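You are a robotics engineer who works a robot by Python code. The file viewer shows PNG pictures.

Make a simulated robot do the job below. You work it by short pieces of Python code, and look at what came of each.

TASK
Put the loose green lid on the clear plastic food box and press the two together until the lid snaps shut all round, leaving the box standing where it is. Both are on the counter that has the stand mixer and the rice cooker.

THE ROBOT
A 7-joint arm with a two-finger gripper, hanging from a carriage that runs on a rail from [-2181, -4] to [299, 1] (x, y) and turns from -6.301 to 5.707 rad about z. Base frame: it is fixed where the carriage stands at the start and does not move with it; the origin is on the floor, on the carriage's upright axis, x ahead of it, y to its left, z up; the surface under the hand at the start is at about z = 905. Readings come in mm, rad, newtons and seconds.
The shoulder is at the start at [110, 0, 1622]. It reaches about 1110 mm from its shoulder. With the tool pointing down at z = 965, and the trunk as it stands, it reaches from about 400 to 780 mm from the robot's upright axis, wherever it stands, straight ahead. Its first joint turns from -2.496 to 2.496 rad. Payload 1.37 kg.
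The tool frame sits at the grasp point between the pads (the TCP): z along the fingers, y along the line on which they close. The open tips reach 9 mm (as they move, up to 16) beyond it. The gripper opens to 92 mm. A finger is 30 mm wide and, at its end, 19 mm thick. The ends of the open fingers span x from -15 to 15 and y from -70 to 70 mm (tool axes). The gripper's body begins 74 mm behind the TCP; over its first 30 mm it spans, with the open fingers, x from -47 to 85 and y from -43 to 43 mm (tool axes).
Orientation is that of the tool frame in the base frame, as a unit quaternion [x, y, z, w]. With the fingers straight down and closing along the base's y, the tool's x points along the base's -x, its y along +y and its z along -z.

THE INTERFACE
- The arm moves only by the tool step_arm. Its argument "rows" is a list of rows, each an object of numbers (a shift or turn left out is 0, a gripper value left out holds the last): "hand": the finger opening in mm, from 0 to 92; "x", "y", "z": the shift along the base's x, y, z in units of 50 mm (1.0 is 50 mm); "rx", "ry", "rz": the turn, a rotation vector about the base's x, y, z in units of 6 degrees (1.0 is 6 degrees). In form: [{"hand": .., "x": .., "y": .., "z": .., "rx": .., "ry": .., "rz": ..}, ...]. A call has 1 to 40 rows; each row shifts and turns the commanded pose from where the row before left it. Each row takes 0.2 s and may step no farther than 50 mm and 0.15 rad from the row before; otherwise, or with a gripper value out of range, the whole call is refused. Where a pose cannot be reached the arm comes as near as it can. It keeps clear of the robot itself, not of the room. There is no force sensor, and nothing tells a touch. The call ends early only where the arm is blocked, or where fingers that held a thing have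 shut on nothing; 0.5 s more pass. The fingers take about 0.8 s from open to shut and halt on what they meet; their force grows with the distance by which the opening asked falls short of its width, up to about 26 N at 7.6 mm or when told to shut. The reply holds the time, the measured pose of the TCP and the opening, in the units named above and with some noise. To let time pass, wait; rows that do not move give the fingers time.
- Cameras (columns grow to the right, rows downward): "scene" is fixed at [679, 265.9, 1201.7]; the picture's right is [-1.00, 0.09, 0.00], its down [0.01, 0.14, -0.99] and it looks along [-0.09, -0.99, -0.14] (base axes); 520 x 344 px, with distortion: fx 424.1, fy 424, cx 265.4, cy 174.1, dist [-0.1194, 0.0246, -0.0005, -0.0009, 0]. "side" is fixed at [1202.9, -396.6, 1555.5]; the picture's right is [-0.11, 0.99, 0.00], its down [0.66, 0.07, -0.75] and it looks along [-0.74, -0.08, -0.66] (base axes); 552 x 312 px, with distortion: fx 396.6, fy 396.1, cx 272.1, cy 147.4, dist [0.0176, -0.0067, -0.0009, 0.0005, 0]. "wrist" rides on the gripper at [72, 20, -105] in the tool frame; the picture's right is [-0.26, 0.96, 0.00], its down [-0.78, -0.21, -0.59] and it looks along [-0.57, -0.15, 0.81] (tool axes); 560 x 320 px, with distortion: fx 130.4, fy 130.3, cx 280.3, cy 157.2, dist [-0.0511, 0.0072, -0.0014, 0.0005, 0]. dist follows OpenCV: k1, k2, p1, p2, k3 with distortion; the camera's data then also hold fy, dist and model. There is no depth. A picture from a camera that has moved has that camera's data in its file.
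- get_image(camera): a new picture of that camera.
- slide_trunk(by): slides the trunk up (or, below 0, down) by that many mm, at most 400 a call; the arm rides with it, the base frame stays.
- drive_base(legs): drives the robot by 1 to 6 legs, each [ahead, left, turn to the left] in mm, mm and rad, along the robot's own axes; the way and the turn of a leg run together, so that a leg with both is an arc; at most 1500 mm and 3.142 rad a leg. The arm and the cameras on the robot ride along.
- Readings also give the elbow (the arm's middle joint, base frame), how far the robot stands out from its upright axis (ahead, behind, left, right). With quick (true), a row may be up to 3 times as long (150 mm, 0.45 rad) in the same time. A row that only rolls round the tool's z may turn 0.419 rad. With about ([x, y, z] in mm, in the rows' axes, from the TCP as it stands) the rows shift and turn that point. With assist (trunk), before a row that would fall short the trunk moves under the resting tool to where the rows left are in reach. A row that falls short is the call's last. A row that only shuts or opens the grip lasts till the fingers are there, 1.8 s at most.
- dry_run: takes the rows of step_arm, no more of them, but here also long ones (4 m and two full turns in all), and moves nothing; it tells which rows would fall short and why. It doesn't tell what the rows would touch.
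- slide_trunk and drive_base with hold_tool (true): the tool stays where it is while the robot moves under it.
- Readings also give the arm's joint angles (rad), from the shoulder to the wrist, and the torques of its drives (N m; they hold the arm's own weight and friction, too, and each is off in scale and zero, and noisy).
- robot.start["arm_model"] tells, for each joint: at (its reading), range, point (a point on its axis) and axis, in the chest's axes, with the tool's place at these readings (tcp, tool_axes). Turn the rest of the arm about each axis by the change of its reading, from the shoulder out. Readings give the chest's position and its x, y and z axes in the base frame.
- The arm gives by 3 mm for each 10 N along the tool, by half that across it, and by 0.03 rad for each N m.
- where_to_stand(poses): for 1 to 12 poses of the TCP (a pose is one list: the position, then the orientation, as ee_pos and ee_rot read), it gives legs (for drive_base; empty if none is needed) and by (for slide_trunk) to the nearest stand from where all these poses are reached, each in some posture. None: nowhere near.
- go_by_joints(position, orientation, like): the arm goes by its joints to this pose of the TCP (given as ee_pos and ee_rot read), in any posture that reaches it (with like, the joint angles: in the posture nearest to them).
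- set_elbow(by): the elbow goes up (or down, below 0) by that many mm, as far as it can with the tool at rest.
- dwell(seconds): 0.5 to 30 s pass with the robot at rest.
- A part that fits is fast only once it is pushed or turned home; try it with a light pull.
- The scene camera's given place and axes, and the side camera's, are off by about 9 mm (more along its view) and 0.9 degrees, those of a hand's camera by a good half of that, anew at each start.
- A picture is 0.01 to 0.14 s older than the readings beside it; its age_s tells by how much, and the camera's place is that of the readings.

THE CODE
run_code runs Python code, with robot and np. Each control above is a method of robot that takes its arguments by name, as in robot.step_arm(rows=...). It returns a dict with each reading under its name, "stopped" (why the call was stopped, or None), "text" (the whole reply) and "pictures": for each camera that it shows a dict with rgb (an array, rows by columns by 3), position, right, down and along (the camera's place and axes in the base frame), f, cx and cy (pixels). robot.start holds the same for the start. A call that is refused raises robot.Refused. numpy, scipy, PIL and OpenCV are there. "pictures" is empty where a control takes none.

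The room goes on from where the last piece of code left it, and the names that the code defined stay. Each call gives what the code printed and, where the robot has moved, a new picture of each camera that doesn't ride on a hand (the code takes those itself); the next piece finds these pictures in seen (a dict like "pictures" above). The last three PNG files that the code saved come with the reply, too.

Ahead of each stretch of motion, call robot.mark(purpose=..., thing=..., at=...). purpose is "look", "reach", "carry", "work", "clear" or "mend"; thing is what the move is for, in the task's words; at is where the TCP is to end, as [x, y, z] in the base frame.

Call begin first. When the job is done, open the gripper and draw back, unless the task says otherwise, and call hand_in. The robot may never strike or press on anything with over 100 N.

Request:
begin()

```text
The code runs in /workdir/runs/start0.
time: 0.0
ee_pos: [408.0, -524.7, 1120.9]
ee_rot: [0.001, 1.0, 0.0, 0.0]
gripper_width: 91.8
joint angles: [1.796, 0.274, -0.614, 0.241, -0.815, -0.686, -1.14]
joint torques: [1.33, 14.12, -7.42, 2.02, 0.26, -0.18, 0.11]
elbow: [315.1, -321.8, 1339.2]
trunk travel left (down, up): [-453.0, 128.0]
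robot x, y, heading: [-0.8, 1.0, -0.005]
stands out: [470.0, 140.0, 100.0, 596.0]
chest position: [0.5, 0.8, 1536.4]
chest axes: [[1.0, 0.0, 0.0], [0.0, 1.0, 0.0], [0.0, 0.0, 1.0]]
at 0 s; pictures: scene, side
```

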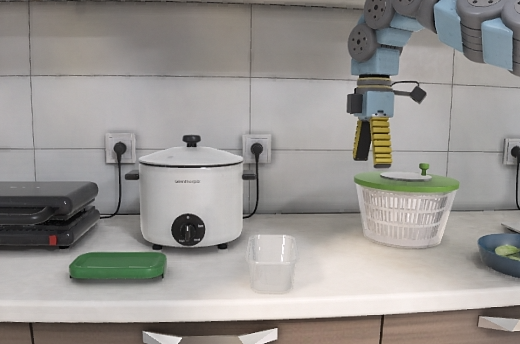

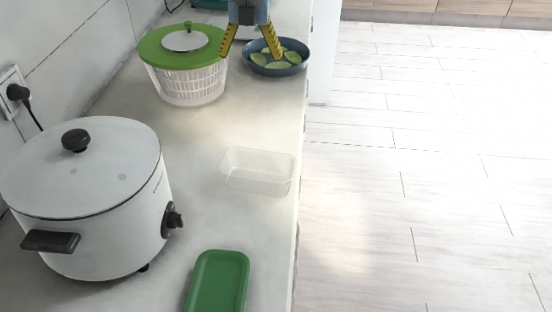

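```python
import cv2, json
from PIL import Image
s=robot.start
for k,v in s.items():
    if k!='pictures': print(k, v)
for c,p in s['pictures'].items():
    print(c,{k:(v if k!='rgb' else v.shape) for k,v in p.items()})
w=robot.get_image(camera='wrist')
print(w['text'])
pw=w['pictures']['wrist']
print({k:(v if k!='rgb' else v.shape) for k,v in pw.items()})
def save(p,name,scale=3,box=None):
    im=p['rgb'] if isinstance(p,dict) else p
    if box: im=im[box[1]:box[3],box[0]:box[2]]
    im=cv2.resize(np.asarray(im,dtype=np.uint8),None,fx=scale,fy=scale,interpolation=cv2.INTER_CUBIC)
    Image.fromarray(im).save(name)
save(s['pictures']['scene'],'scene.png');save(s['pictures']['side'],'side.png');save(pw,'wrist.png')
```

```text
stopped None
text time: 0.0
ee_pos: [408.0, -524.7, 1120.9]
ee_rot: [0.001, 1.0, 0.0, 0.0]
gripper_width: 91.8
joint angles: [1.796, 0.274, -0.614, 0.241, -0.815, -0.686, -1.14]
joint torques: [1.33, 14.12, -7.42, 2.02, 0.26, -0.18, 0.11]
elbow: [315.1, -321.8, 1339.2]
trunk travel left (down, up): [-453.0, 128.0]
robot x, y, heading: [-0.8, 1.0, -0.005]
stands out: [470.0, 140.0, 100.0, 596.0]
chest position: [0.5, 0.8, 1536.4]
chest axes: [[1.0, 0.0, 0.0], [0.0, 1.0, 0.0], [0.0, 0.0, 1.0]]
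time 0.0
ee_pos [408.0, -524.7, 1120.9]
ee_rot [0.001, 1.0, 0.0, 0.0]
gripper_width 91.8
joint angles [1.796, 0.274, -0.614, 0.241, -0.815, -0.686, -1.14]
joint torques [1.33, 14.12, -7.42, 2.02, 0.26, -0.18, 0.11]
elbow [315.1, -321.8, 1339.2]
trunk travel left (down, up) [-453.0, 128.0]
robot x, y, heading [-0.8, 1.0, -0.005]
stands out [470.0, 140.0, 100.0, 596.0]
chest position [0.5, 0.8, 1536.4]
chest axes [[1.0, 0.0, 0.0], [0.0, 1.0, 0.0], [0.0, 0.0, 1.0]]
arm_model {'at': [1.79559, 0.27349, -0.61523, 0.24068, -0.81577, -0.68661, -1.139], 'range': [[-2.46091, 2.46091], [-0.41888, 0.64577], [-0.62832, 0.62832], [-0.29671, 0.64577], [-2.86234, 2.86234], [-0.68068, 0.68068], [-3.00197, 3.00197]], 'point': [[110.0, 0.0, 85.0], [98.0, -52.5, -123.9], [116.1, -149.6, -208.3], [314.7, -321.6, -196.4], [339.9, -376.3, -164.4], [408.4, -525.1, -201.9], [408.4, -525.1, -261.9]], 'axis': [[0.0, 0.0, -1.0], [-2.9245, 0.6689, 0.0], [0.3041, 1.3296, -1.4628], [-1.917, -2.3903, -2.5713], [0.3693, -0.8017, 0.47], [-2.7248, -1.2551, 0.0], [0.0, -0.0001, -1.0]], 'slides': [False, False, False, False, False, False, False], 'tcp': [408.4, -525.1, -414.9], 'tool_axes': [[-1.0, 0.0002, 0.0], [0.0002, 1.0, -0.0001], [0.0, -0.0001, -1.0]]}
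scene {'position': array([ 679. ,  265.9, 1201.7]), 'right': array([-0.9957,  0.0924,  0.    ]), 'down': array([ 0.013 ,  0.1401, -0.9901]), 'along': array([-0.0914, -0.9858, -0.1407]), 'f': 424.1, 'cx': 265.4, 'cy': 174.1, 'fy': 424.0, 'dist': array([-0.1194,  0.0246, -0.0005, -0.0009,  0.    ]), 'model': 'radial', 'age_s': 0.038, 'rgb': (344, 520, 3)}
wrist {'position': array([ 336. , -505.1, 1227. ]), 'right': array([ 0.2644,  0.9644, -0.0019]), 'down': array([ 0.7794, -0.2125,  0.5893]), 'along': array([ 0.5679, -0.1573, -0.8079]), 'f': 130.4, 'cx': 280.3, 'cy': 157.2, 'fy': 130.3, 'dist': array([-0.0511,  0.0072, -0.0014,  0.0005,  0.    ]), 'model': 'radial', 'age_s': 0.047, 'rgb': (320, 560, 3)}
side {'position': array([1202.9, -396.6, 1555.5]), 'right': array([-0.1106,  0.9939,  0.    ]), 'down': array([ 0.6581,  0.0733, -0.7494]), 'along': array([-0.7448, -0.0829, -0.6621]), 'f': 396.6, 'cx': 272.1, 'cy': 147.4, 'fy': 396.1, 'dist': array([ 0.0176, -0.0067, -0.0009,  0.0005,  0.    ]), 'model': 'radial', 'age_s': 0.106, 'rgb': (312, 552, 3)}
taken
{'position': array([ 336. , -505.1, 1227. ]), 'right': array([ 0.2644,  0.9644, -0.0019]), 'down': array([ 0.7794, -0.2125,  0.5893]), 'along': array([ 0.5679, -0.1573, -0.8079]), 'f': 130.4, 'cx': 280.3, 'cy': 157.2, 'fy': 130.3, 'dist': array([-0.0511,  0.0072, -0.0014,  0.0005,  0.    ]), 'model': 'radial', 'age_s': 0.047, 'rgb': (320, 560, 3)}
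at 0 s; pictures: scene.png, side.png, wrist.png
```

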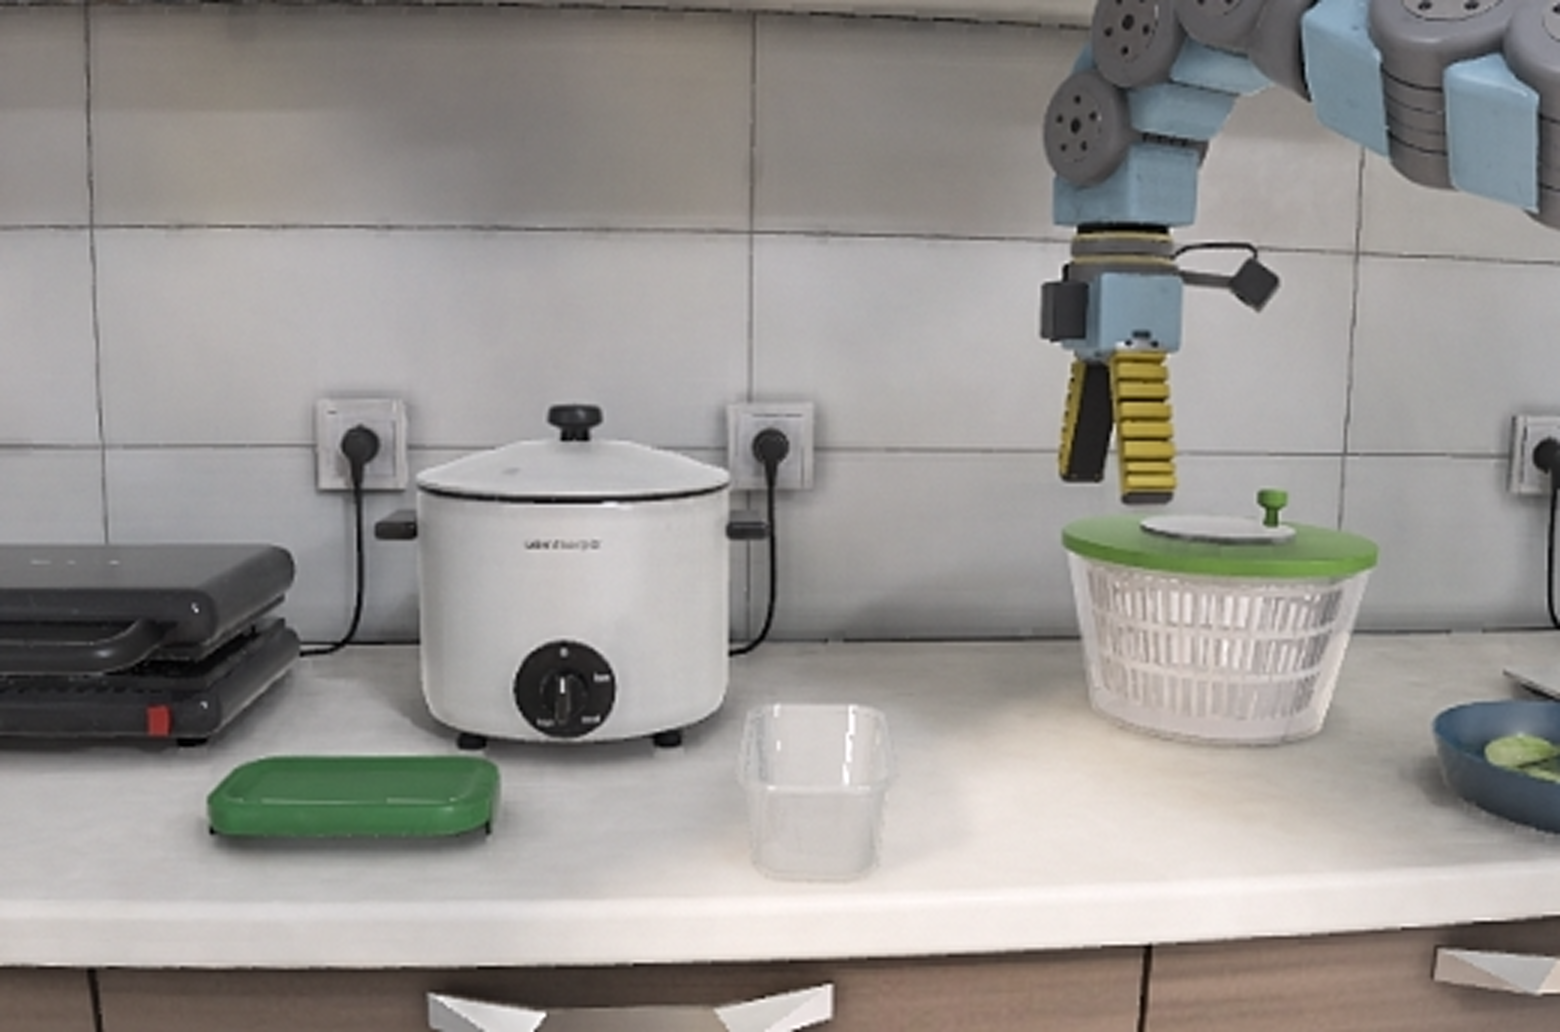

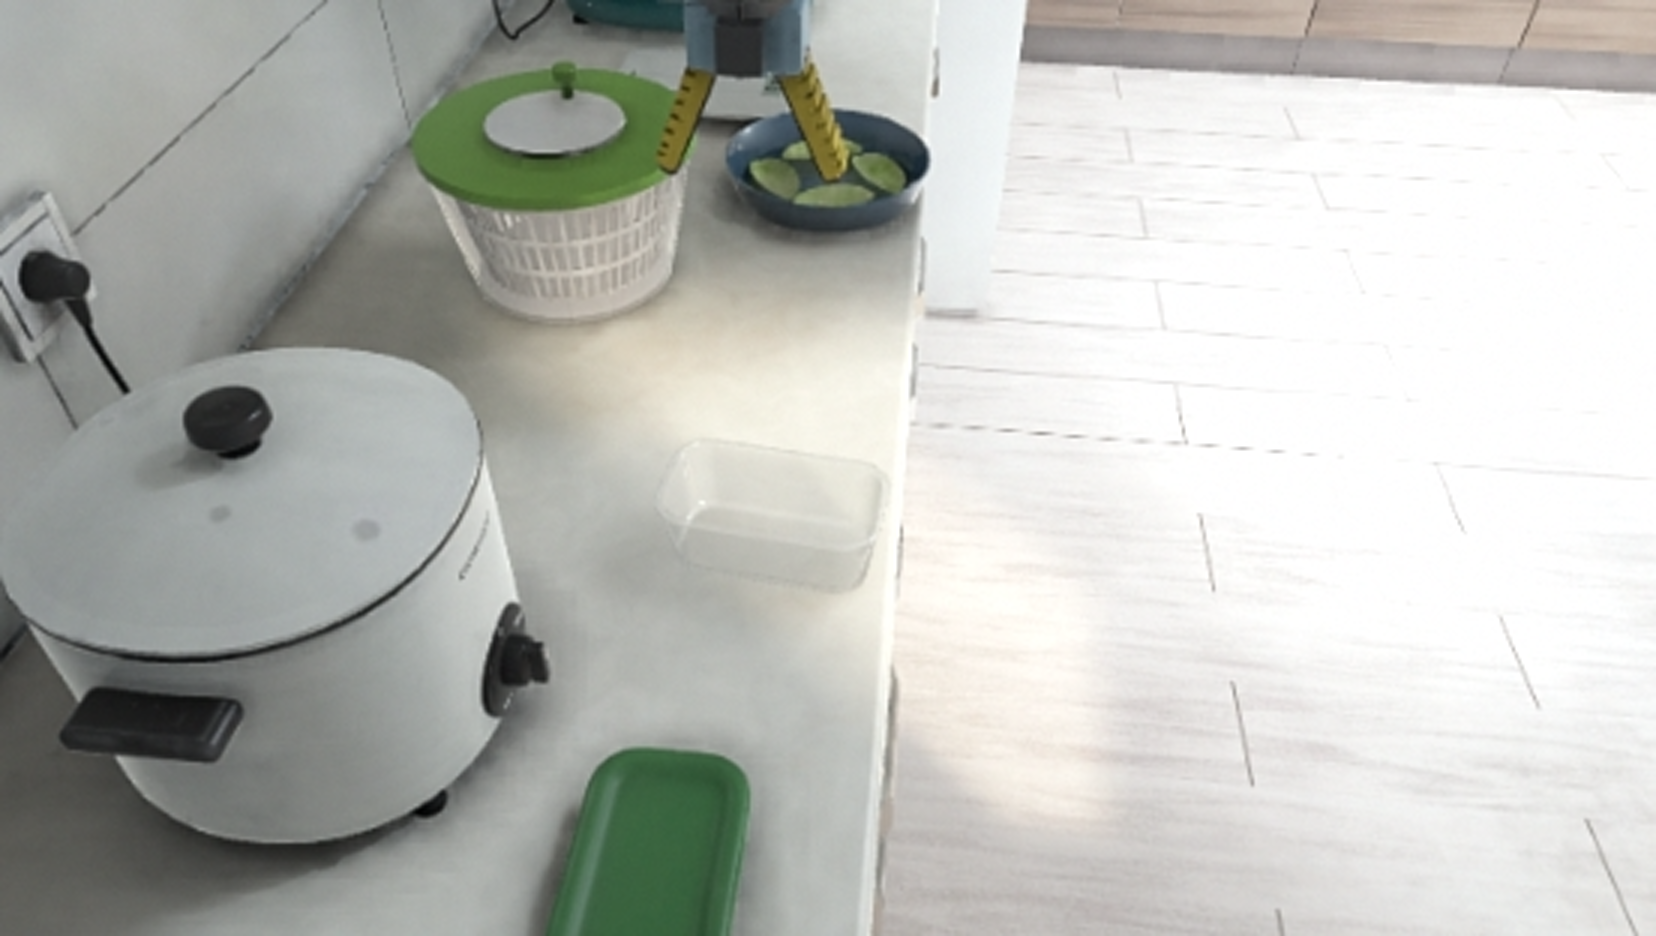

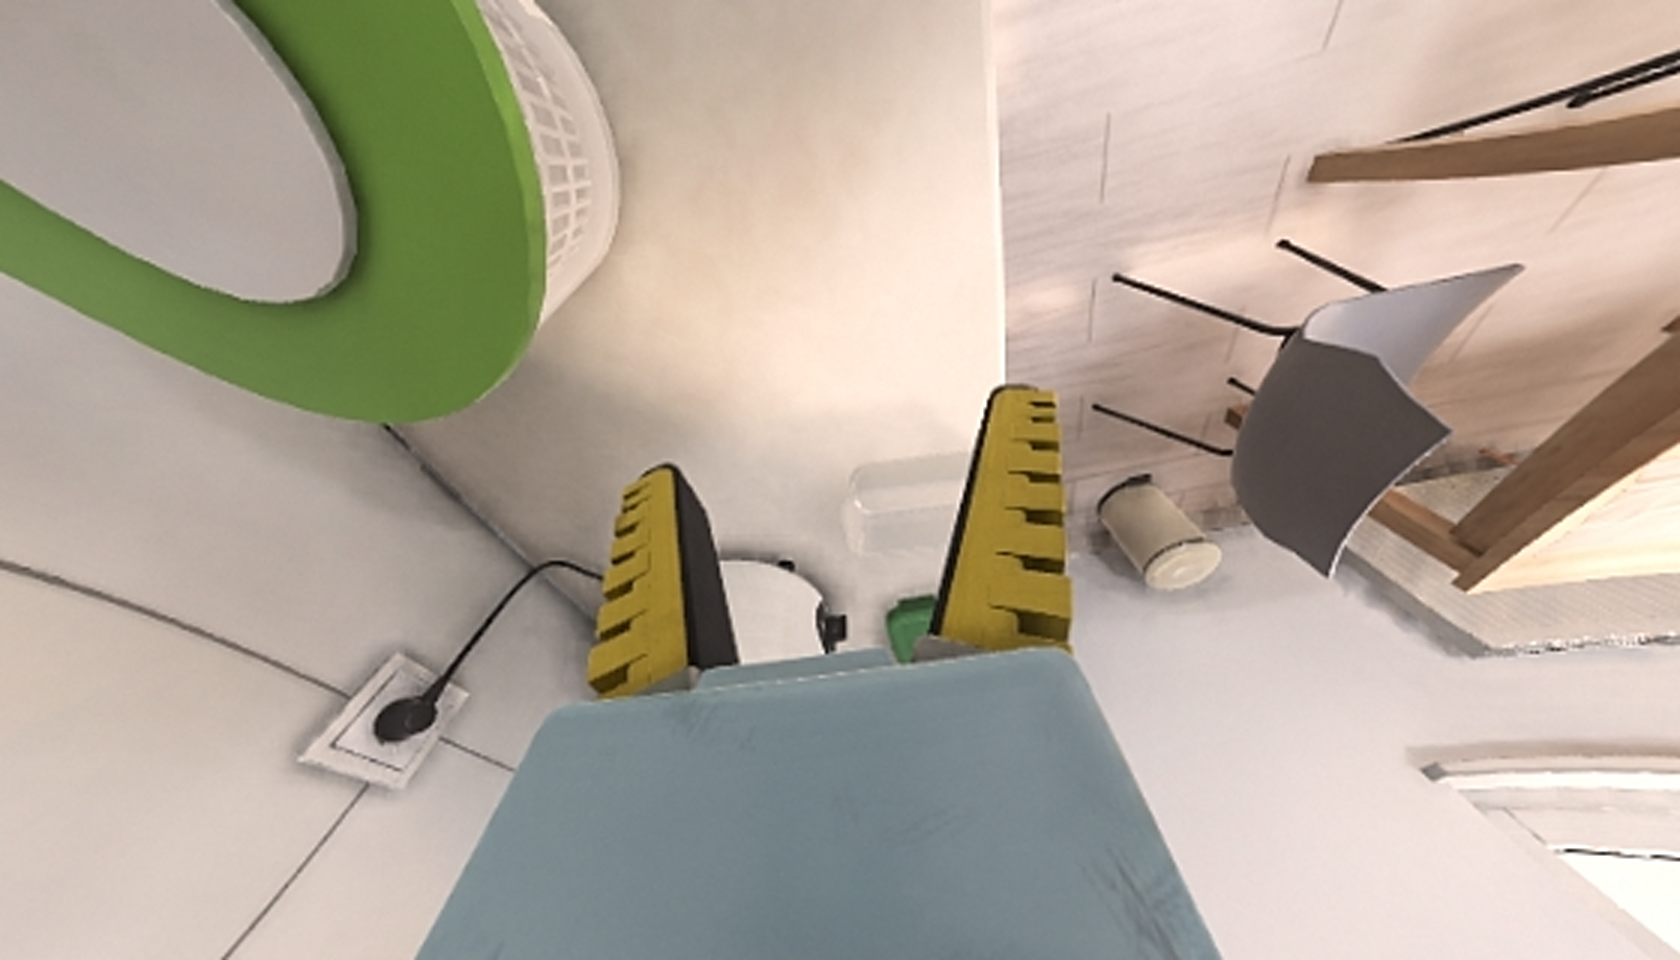

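```python
def avg(cam,n=10):
    ims=[];p=None
    for i in range(n):
        p=robot.get_image(camera=cam)['pictures'][cam]; ims.append(p['rgb'].astype(float))
    q=dict(p); q['rgb']=np.clip(np.mean(ims,0),0,255); return q
S0=avg('scene',16);D0=avg('side',16);W0=avg('wrist',16)
def crop(p,name,box,scale=10,lo=None,hi=None,grid=10,pts=None,lines=None):
    im=np.asarray(p['rgb'],dtype=np.float32)[box[1]:box[3],box[0]:box[2]]
    if lo is not None: im=(im-lo)/(hi-lo)*255
    im=np.clip(cv2.resize(im,None,fx=scale,fy=scale,interpolation=cv2.INTER_CUBIC),0,255).astype(np.uint8).copy()
    f=lambda u,v:(int(round((u-box[0]+.5)*scale-.5)),int(round((v-box[1]+.5)*scale-.5)))
    if grid:
        for u in range((box[0]//grid+1)*grid,box[2],grid):
            x,_=f(u,0); cv2.line(im,(x,0),(x,10),(255,0,0),1); cv2.putText(im,str(u),(x-12,22),0,0.4,(255,0,0),1)
        for v in range((box[1]//grid+1)*grid,box[3],grid):
            _,y=f(0,v); cv2.line(im,(0,y),(10,y),(255,0,0),1); cv2.putText(im,str(v),(12,y+4),0,0.4,(255,0,0),1)
    if pts is not None:
        for u,v in pts: cv2.circle(im,f(u,v),2,(255,0,0),-1)
    if lines is not None:
        cols=[(255,0,0),(0,0,255),(255,0,255),(255,128,0),(0,200,200)]
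        for i,l in enumerate(lines):
            for u,v in l: cv2.circle(im,f(u,v),1,cols[i%5],-1)
    Image.fromarray(im).save(name)
crop(S0,'a.png',(60,240,180,290),12)
crop(S0,'b.png',(235,225,310,302),13,140,240)
crop(D0,'c.png',(208,136,310,208),13,150,240)
```

```text
at 0 s; pictures: a.png, b.png, c.png
```

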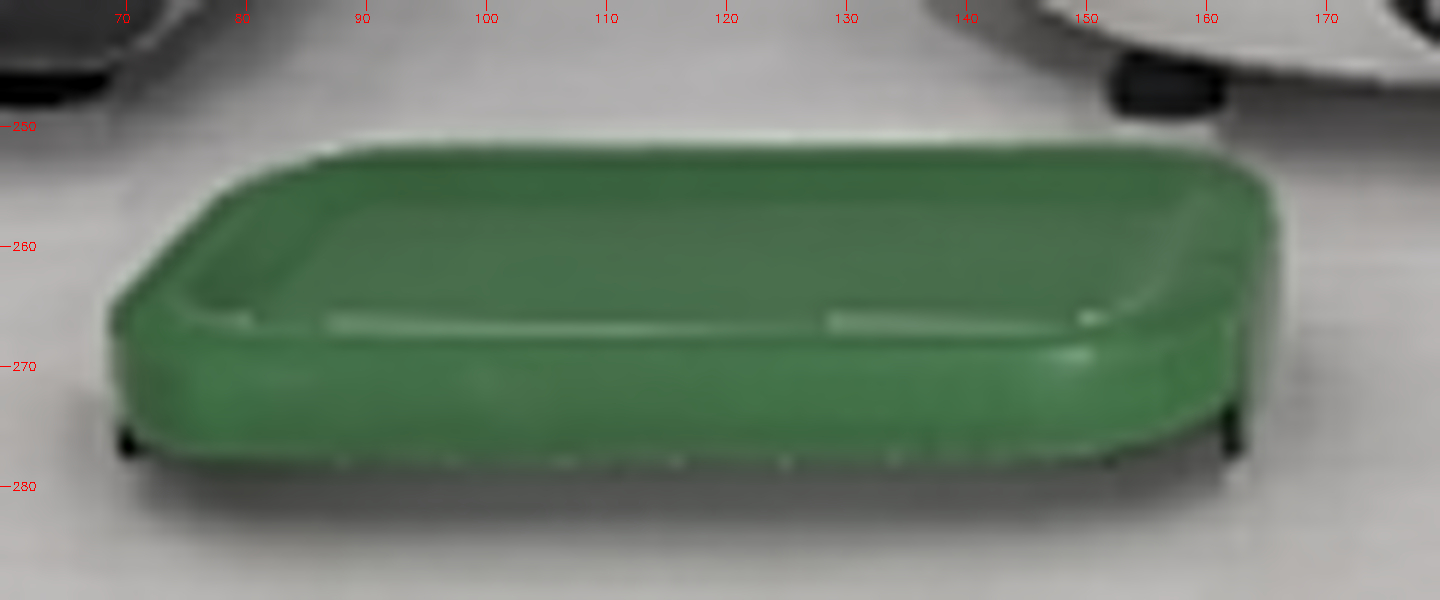

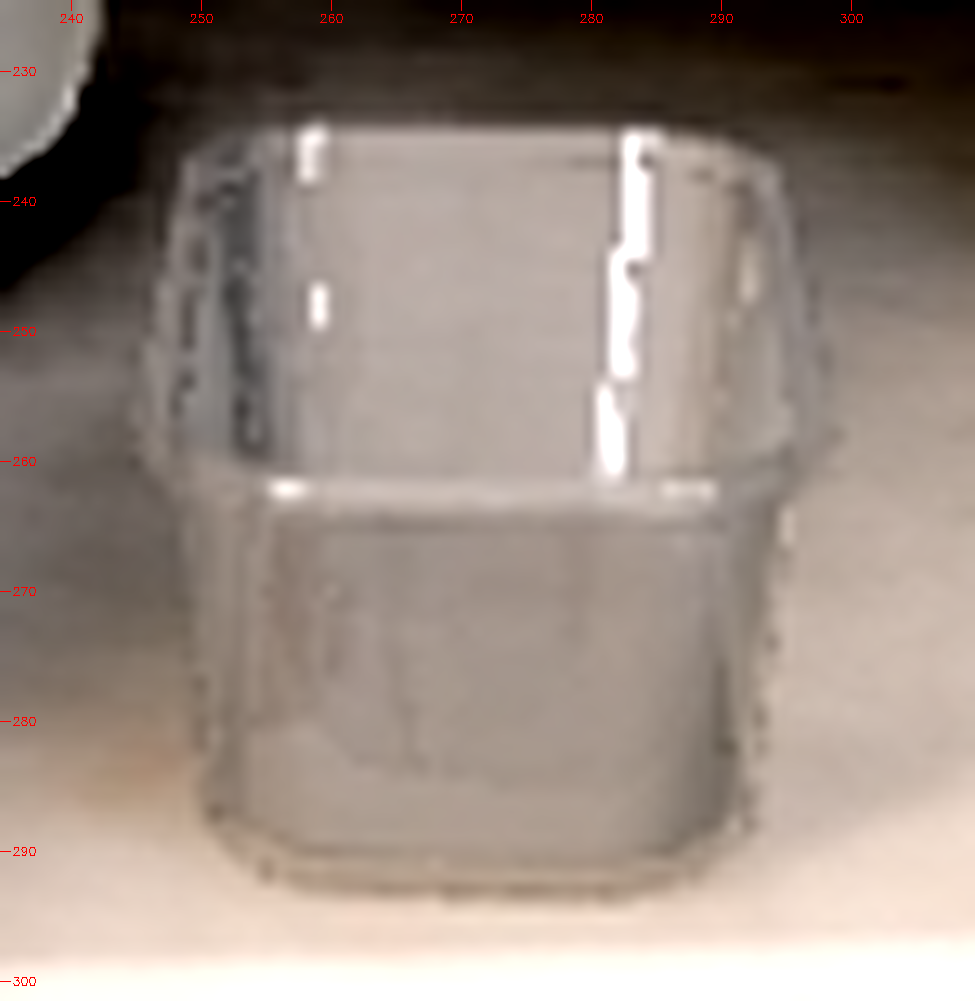

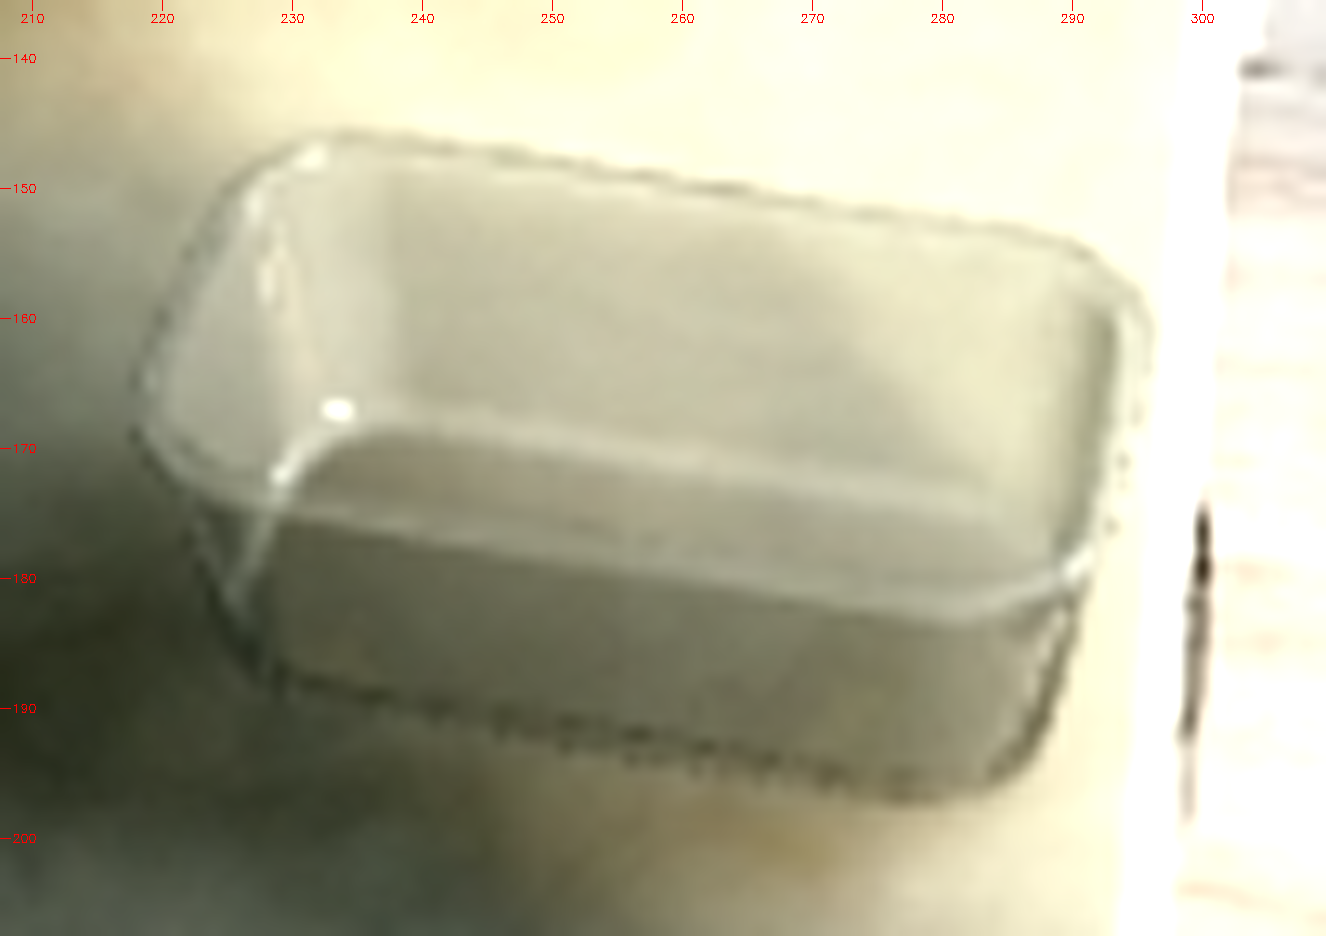

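```python
from scipy.spatial.transform import Rotation as Rot
from scipy.optimize import least_squares
def K(p): return np.array([[p['f'],0,p['cx']],[0,p['fy'],p['cy']],[0,0,1.]])
def Rc(p): return np.stack([p['right'],p['down'],p['along']],1)
def proj(p,X):
    X=np.atleast_2d(np.asarray(X,float)); c=(X-p['position'])@Rc(p)
    x=c[:,0]/c[:,2];y=c[:,1]/c[:,2];k1,k2,p1,p2,k3=p['dist'];r2=x*x+y*y
    d=1+k1*r2+k2*r2**2+k3*r2**3
    xd=x*d+2*p1*x*y+p2*(r2+2*x*x); yd=y*d+p1*(r2+2*y*y)+2*p2*x*y
    return np.stack([xd*p['f']+p['cx'],yd*p['fy']+p['cy']],1)
def ray(p,uv):
    uv=np.atleast_2d(np.asarray(uv,float))
    n=cv2.undistortPointsIter(uv.reshape(-1,1,2),K(p),np.asarray(p['dist'],float),None,None,(3,100,1e-9)).reshape(-1,2)
    d=np.c_[n,np.ones(len(n))]@Rc(p).T
    return d/np.linalg.norm(d,axis=1,keepdims=True)
def onz(p,uv,z):
    d=ray(p,uv); t=(z-p['position'][2])/d[:,2]; return p['position']+d*t[:,None]
def tri(obs):
    A=np.zeros((3,3));b=np.zeros(3)
    for p,uv in obs:
        d=ray(p,uv)[0];M=np.eye(3)-np.outer(d,d);A+=M;b+=M@p['position']
    X=np.linalg.solve(A,b); return X,[ (proj(p,X)[0]-uv).round(1) for p,uv in obs]
np.set_printoptions(precision=2,suppress=True,linewidth=150)
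print('box bottom scene',onz(S0,[[271,293],[250,286],[292,287]],905))
print('box bottom side',onz(D0,[[230,188],[278,197],[289,187]],905))
for z in (955,960,965):
    print(z,'rim scene',onz(S0,[[271,234.3],[271,263],[245.5,255],[298.5,255]],z))
    print('rim side',onz(D0,[[260,150],[255,179],[221,157],[294.5,168]],z))
for z in (920,925,930):
  print(z,'lid scene',onz(S0,[[120,251.7],[115,268.5],[72,262],[165,262]],z))
print(proj(S0,[[408,-524.7+58,1112],[408,-524.7-58,1112]]),proj(D0,[[408,-524.7+58,1112],[408,-524.7-58,1112]]))
crop(D0,'a.png',(170,240,270,312),13)
crop(S0,'b.png',(335,70,435,175),10)
crop(D0,'c.png',(205,0,300,70),13)
```

```text
box bottom scene [[ 607.79 -399.81  905.  ]
 [ 641.19 -432.59  905.  ]
 [ 568.87 -421.25  905.  ]]
box bottom side [[ 616.95 -555.85  905.  ]
 [ 631.49 -447.32  905.  ]
 [ 599.45 -425.93  905.  ]]
955 rim scene [[ 589.   -579.02  955.  ]
 [ 607.05 -408.28  955.  ]
 [ 647.65 -453.08  955.  ]
 [ 554.35 -444.11  955.  ]]
rim side [[ 539.3  -498.1   955.  ]
 [ 630.99 -496.35  955.  ]
 [ 572.1  -581.25  955.  ]
 [ 588.92 -416.27  955.  ]]
960 rim scene [[ 590.83 -561.9   960.  ]
 [ 608.51 -394.62  960.  ]
 [ 648.29 -438.51  960.  ]
 [ 556.87 -429.72  960.  ]]
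rim side [[ 544.83 -497.25  960.  ]
 [ 635.75 -495.52  960.  ]
 [ 577.36 -579.71  960.  ]
 [ 594.03 -416.1   960.  ]]
965 rim scene [[ 592.65 -544.78  965.  ]
 [ 609.97 -380.96  965.  ]
 [ 648.92 -423.94  965.  ]
 [ 559.4  -415.33  965.  ]]
rim side [[ 550.35 -496.41  965.  ]
 [ 640.52 -494.69  965.  ]
 [ 582.61 -578.17  965.  ]
 [ 599.14 -415.94  965.  ]]
920 lid scene [[ 902.79 -593.24  920.  ]
 [ 888.36 -494.35  920.  ]
 [ 982.   -533.07  920.  ]
 [ 800.05 -525.24  920.  ]]
925 lid scene [[ 898.82 -577.99  925.  ]
 [ 884.65 -480.86  925.  ]
 [ 976.62 -518.89  925.  ]
 [ 797.91 -511.2   925.  ]]
930 lid scene [[ 894.85 -562.74  930.  ]
 [ 880.93 -467.36  930.  ]
 [ 971.24 -504.71  930.  ]
 [ 795.76 -497.15  930.  ]]
[[377.24 164.49]
 [357.7  157.89]] [[280.24  60.23]
 [229.34  57.4 ]]
at 0 s; pictures: a.png, b.png, c.png
```

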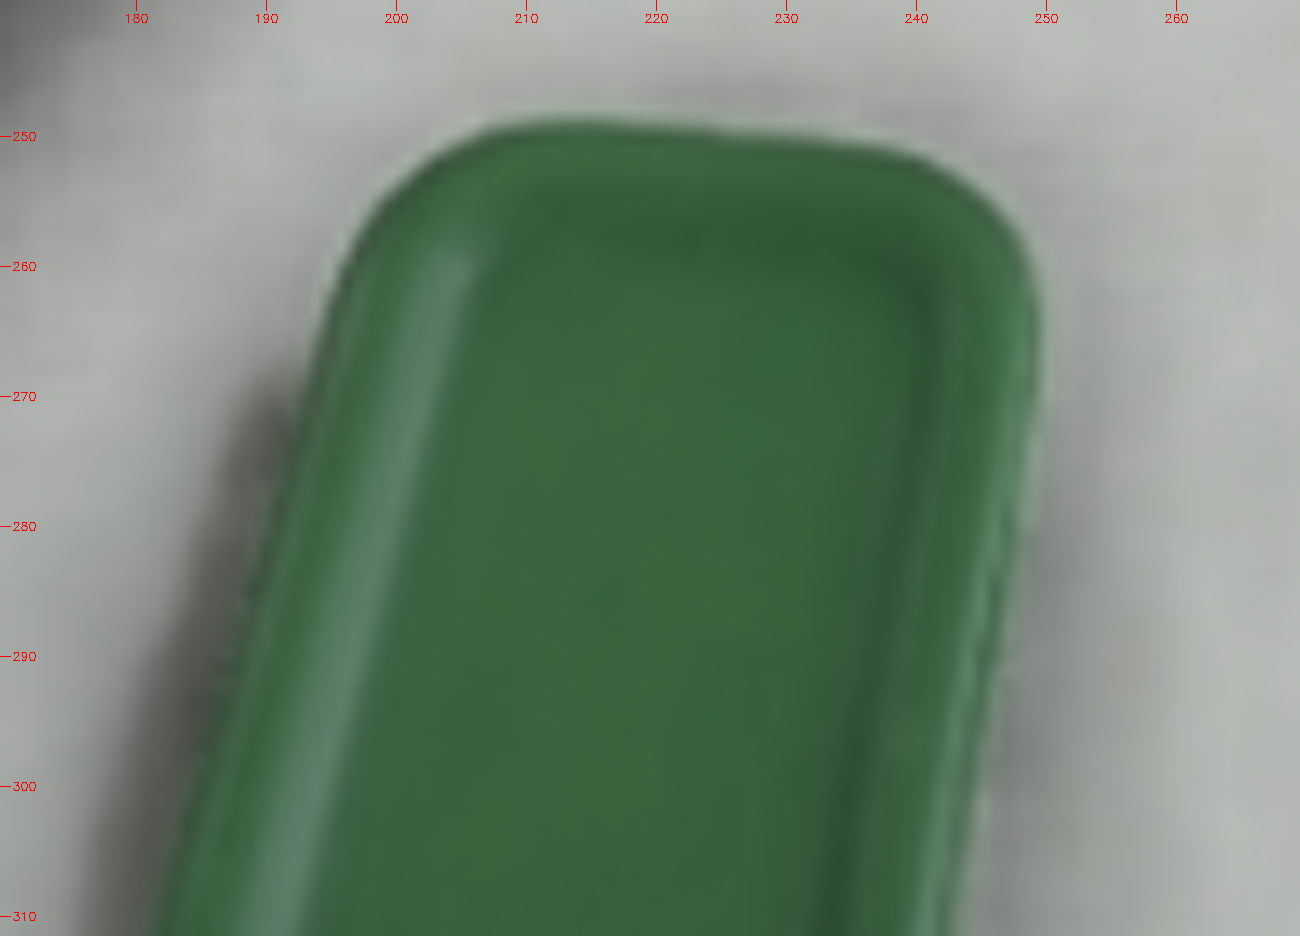

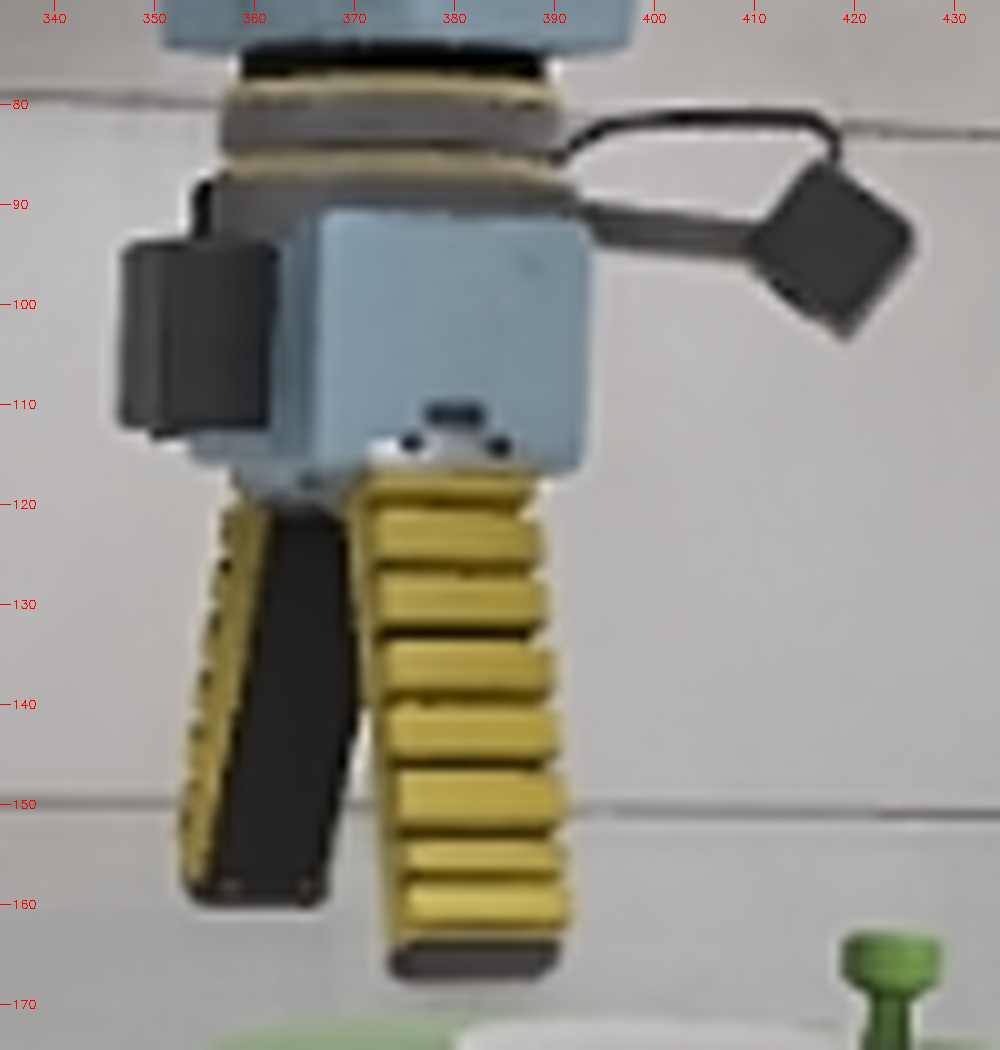

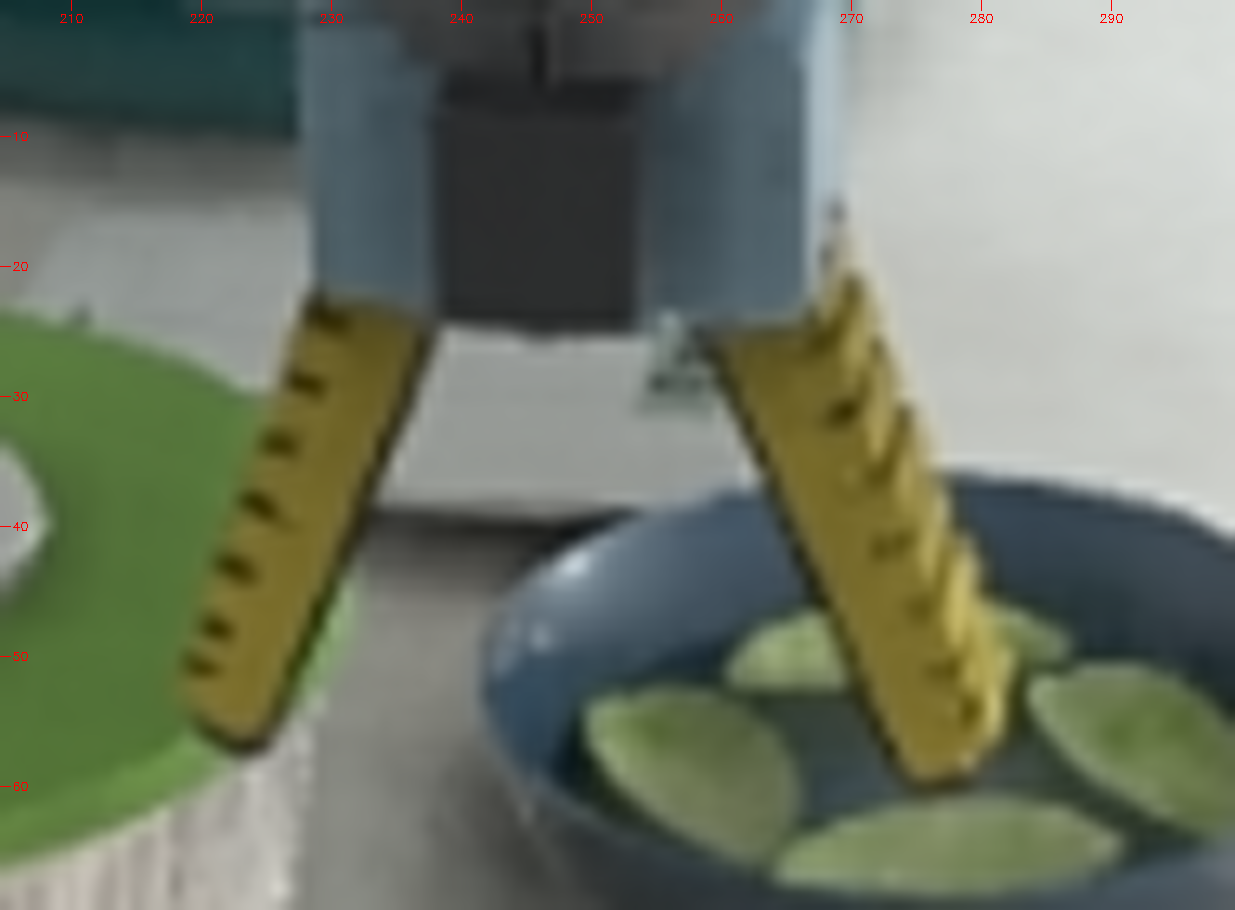

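```python
for z in (905,915,925,930):
  P=onz(D0,[[225,249.3],[193,270],[181.5,310],[249.3,270],[243,310]],z); print(z,P)
crop(W0,'a.png',(260,130,370,230),11)
crop(S0,'b.png',(60,240,180,290),12,0,130)
crop(W0,'c.png',(270,140,335,195),16,140,230)
```

```text
905 [[ 774.87 -535.13  905.  ]
 [ 824.96 -584.54  905.  ]
 [ 900.84 -584.18  905.  ]
 [ 813.63 -482.    905.  ]
 [ 889.48 -480.98  905.  ]]
915 [[ 781.45 -533.    915.  ]
 [ 830.77 -581.65  915.  ]
 [ 905.48 -581.29  915.  ]
 [ 819.62 -480.69  915.  ]
 [ 894.3  -479.68  915.  ]]
925 [[ 788.03 -530.87  925.  ]
 [ 836.58 -578.76  925.  ]
 [ 910.12 -578.41  925.  ]
 [ 825.6  -479.38  925.  ]
 [ 899.11 -478.39  925.  ]]
930 [[ 791.32 -529.81  930.  ]
 [ 839.48 -577.32  930.  ]
 [ 912.45 -576.97  930.  ]
 [ 828.59 -478.72  930.  ]
 [ 901.52 -477.74  930.  ]]
at 0 s; pictures: a.png, b.png, c.png
```

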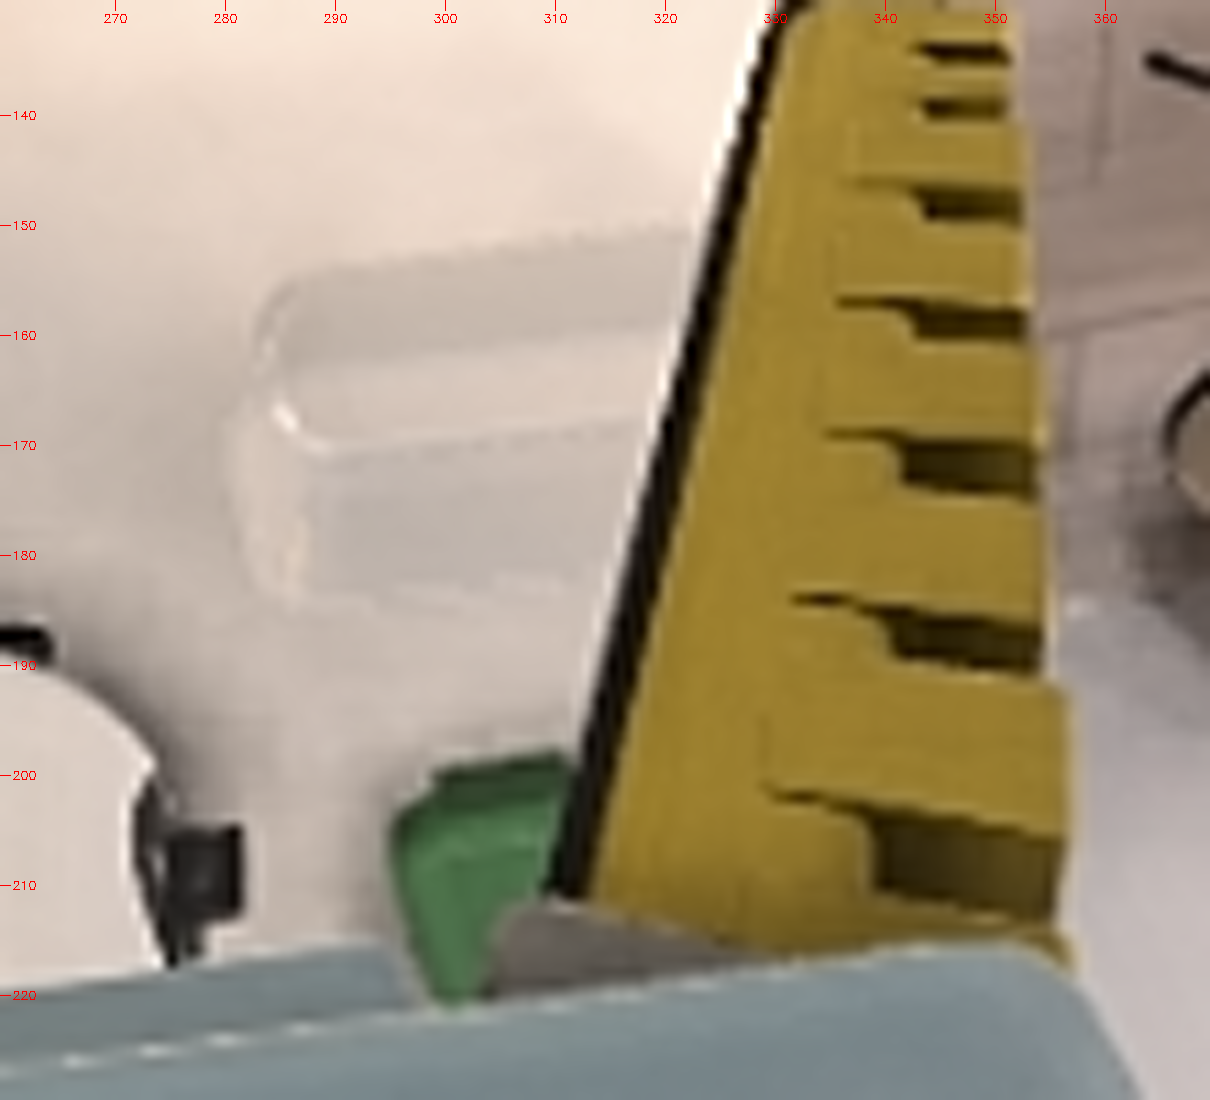

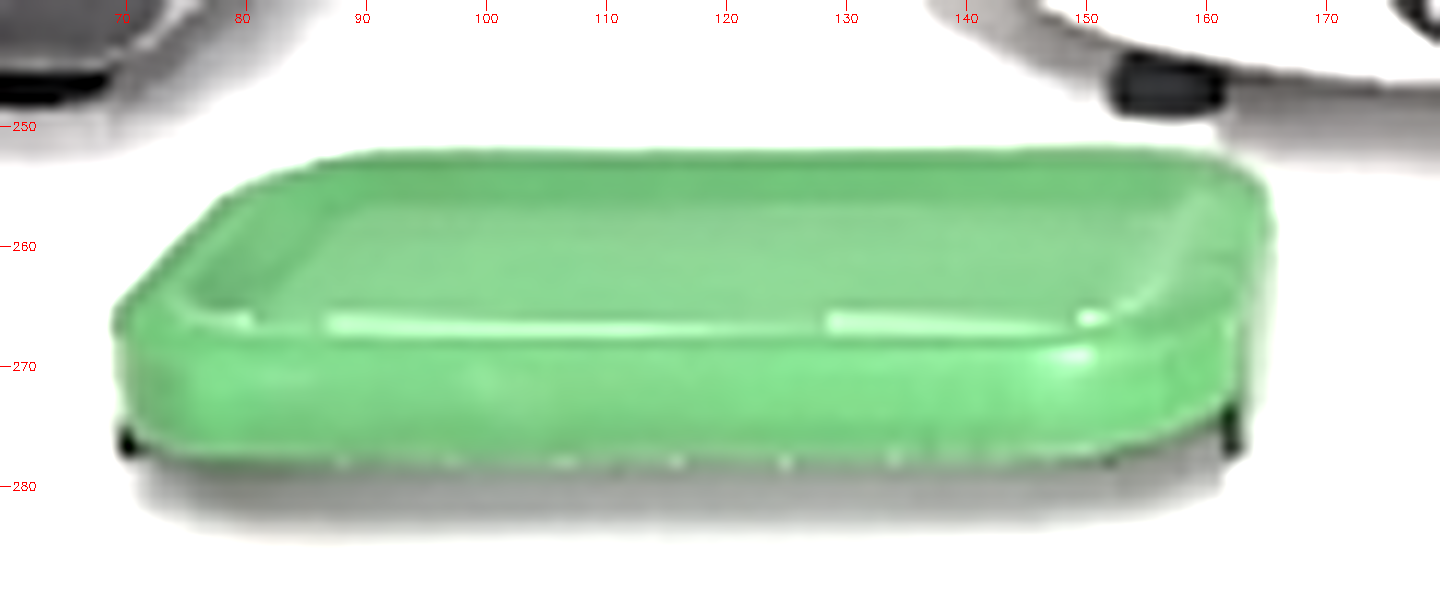

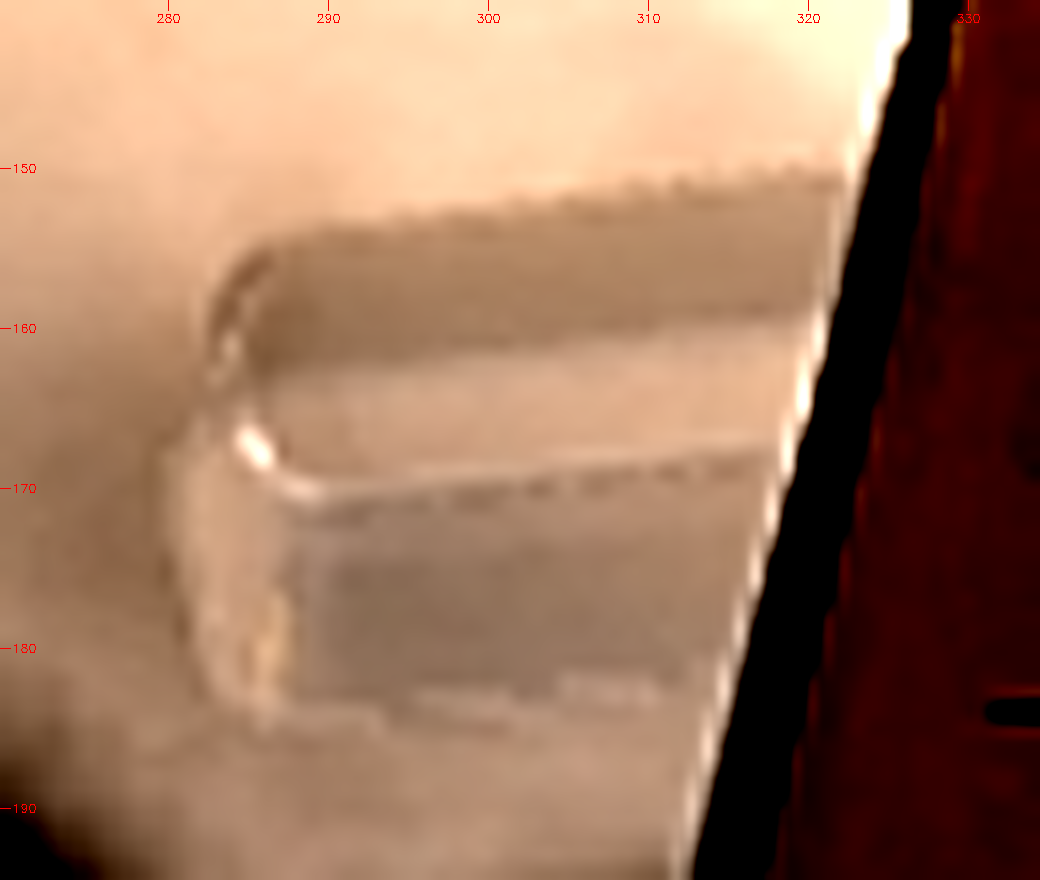

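```python
crop(S0,'a.png',(110,115,290,260),8)
crop(D0,'b.png',(0,40,200,290),5)
crop(S0,'c.png',(340,125,520,290),7)
```

```text
at 0 s; pictures: a.png, b.png, c.png
```

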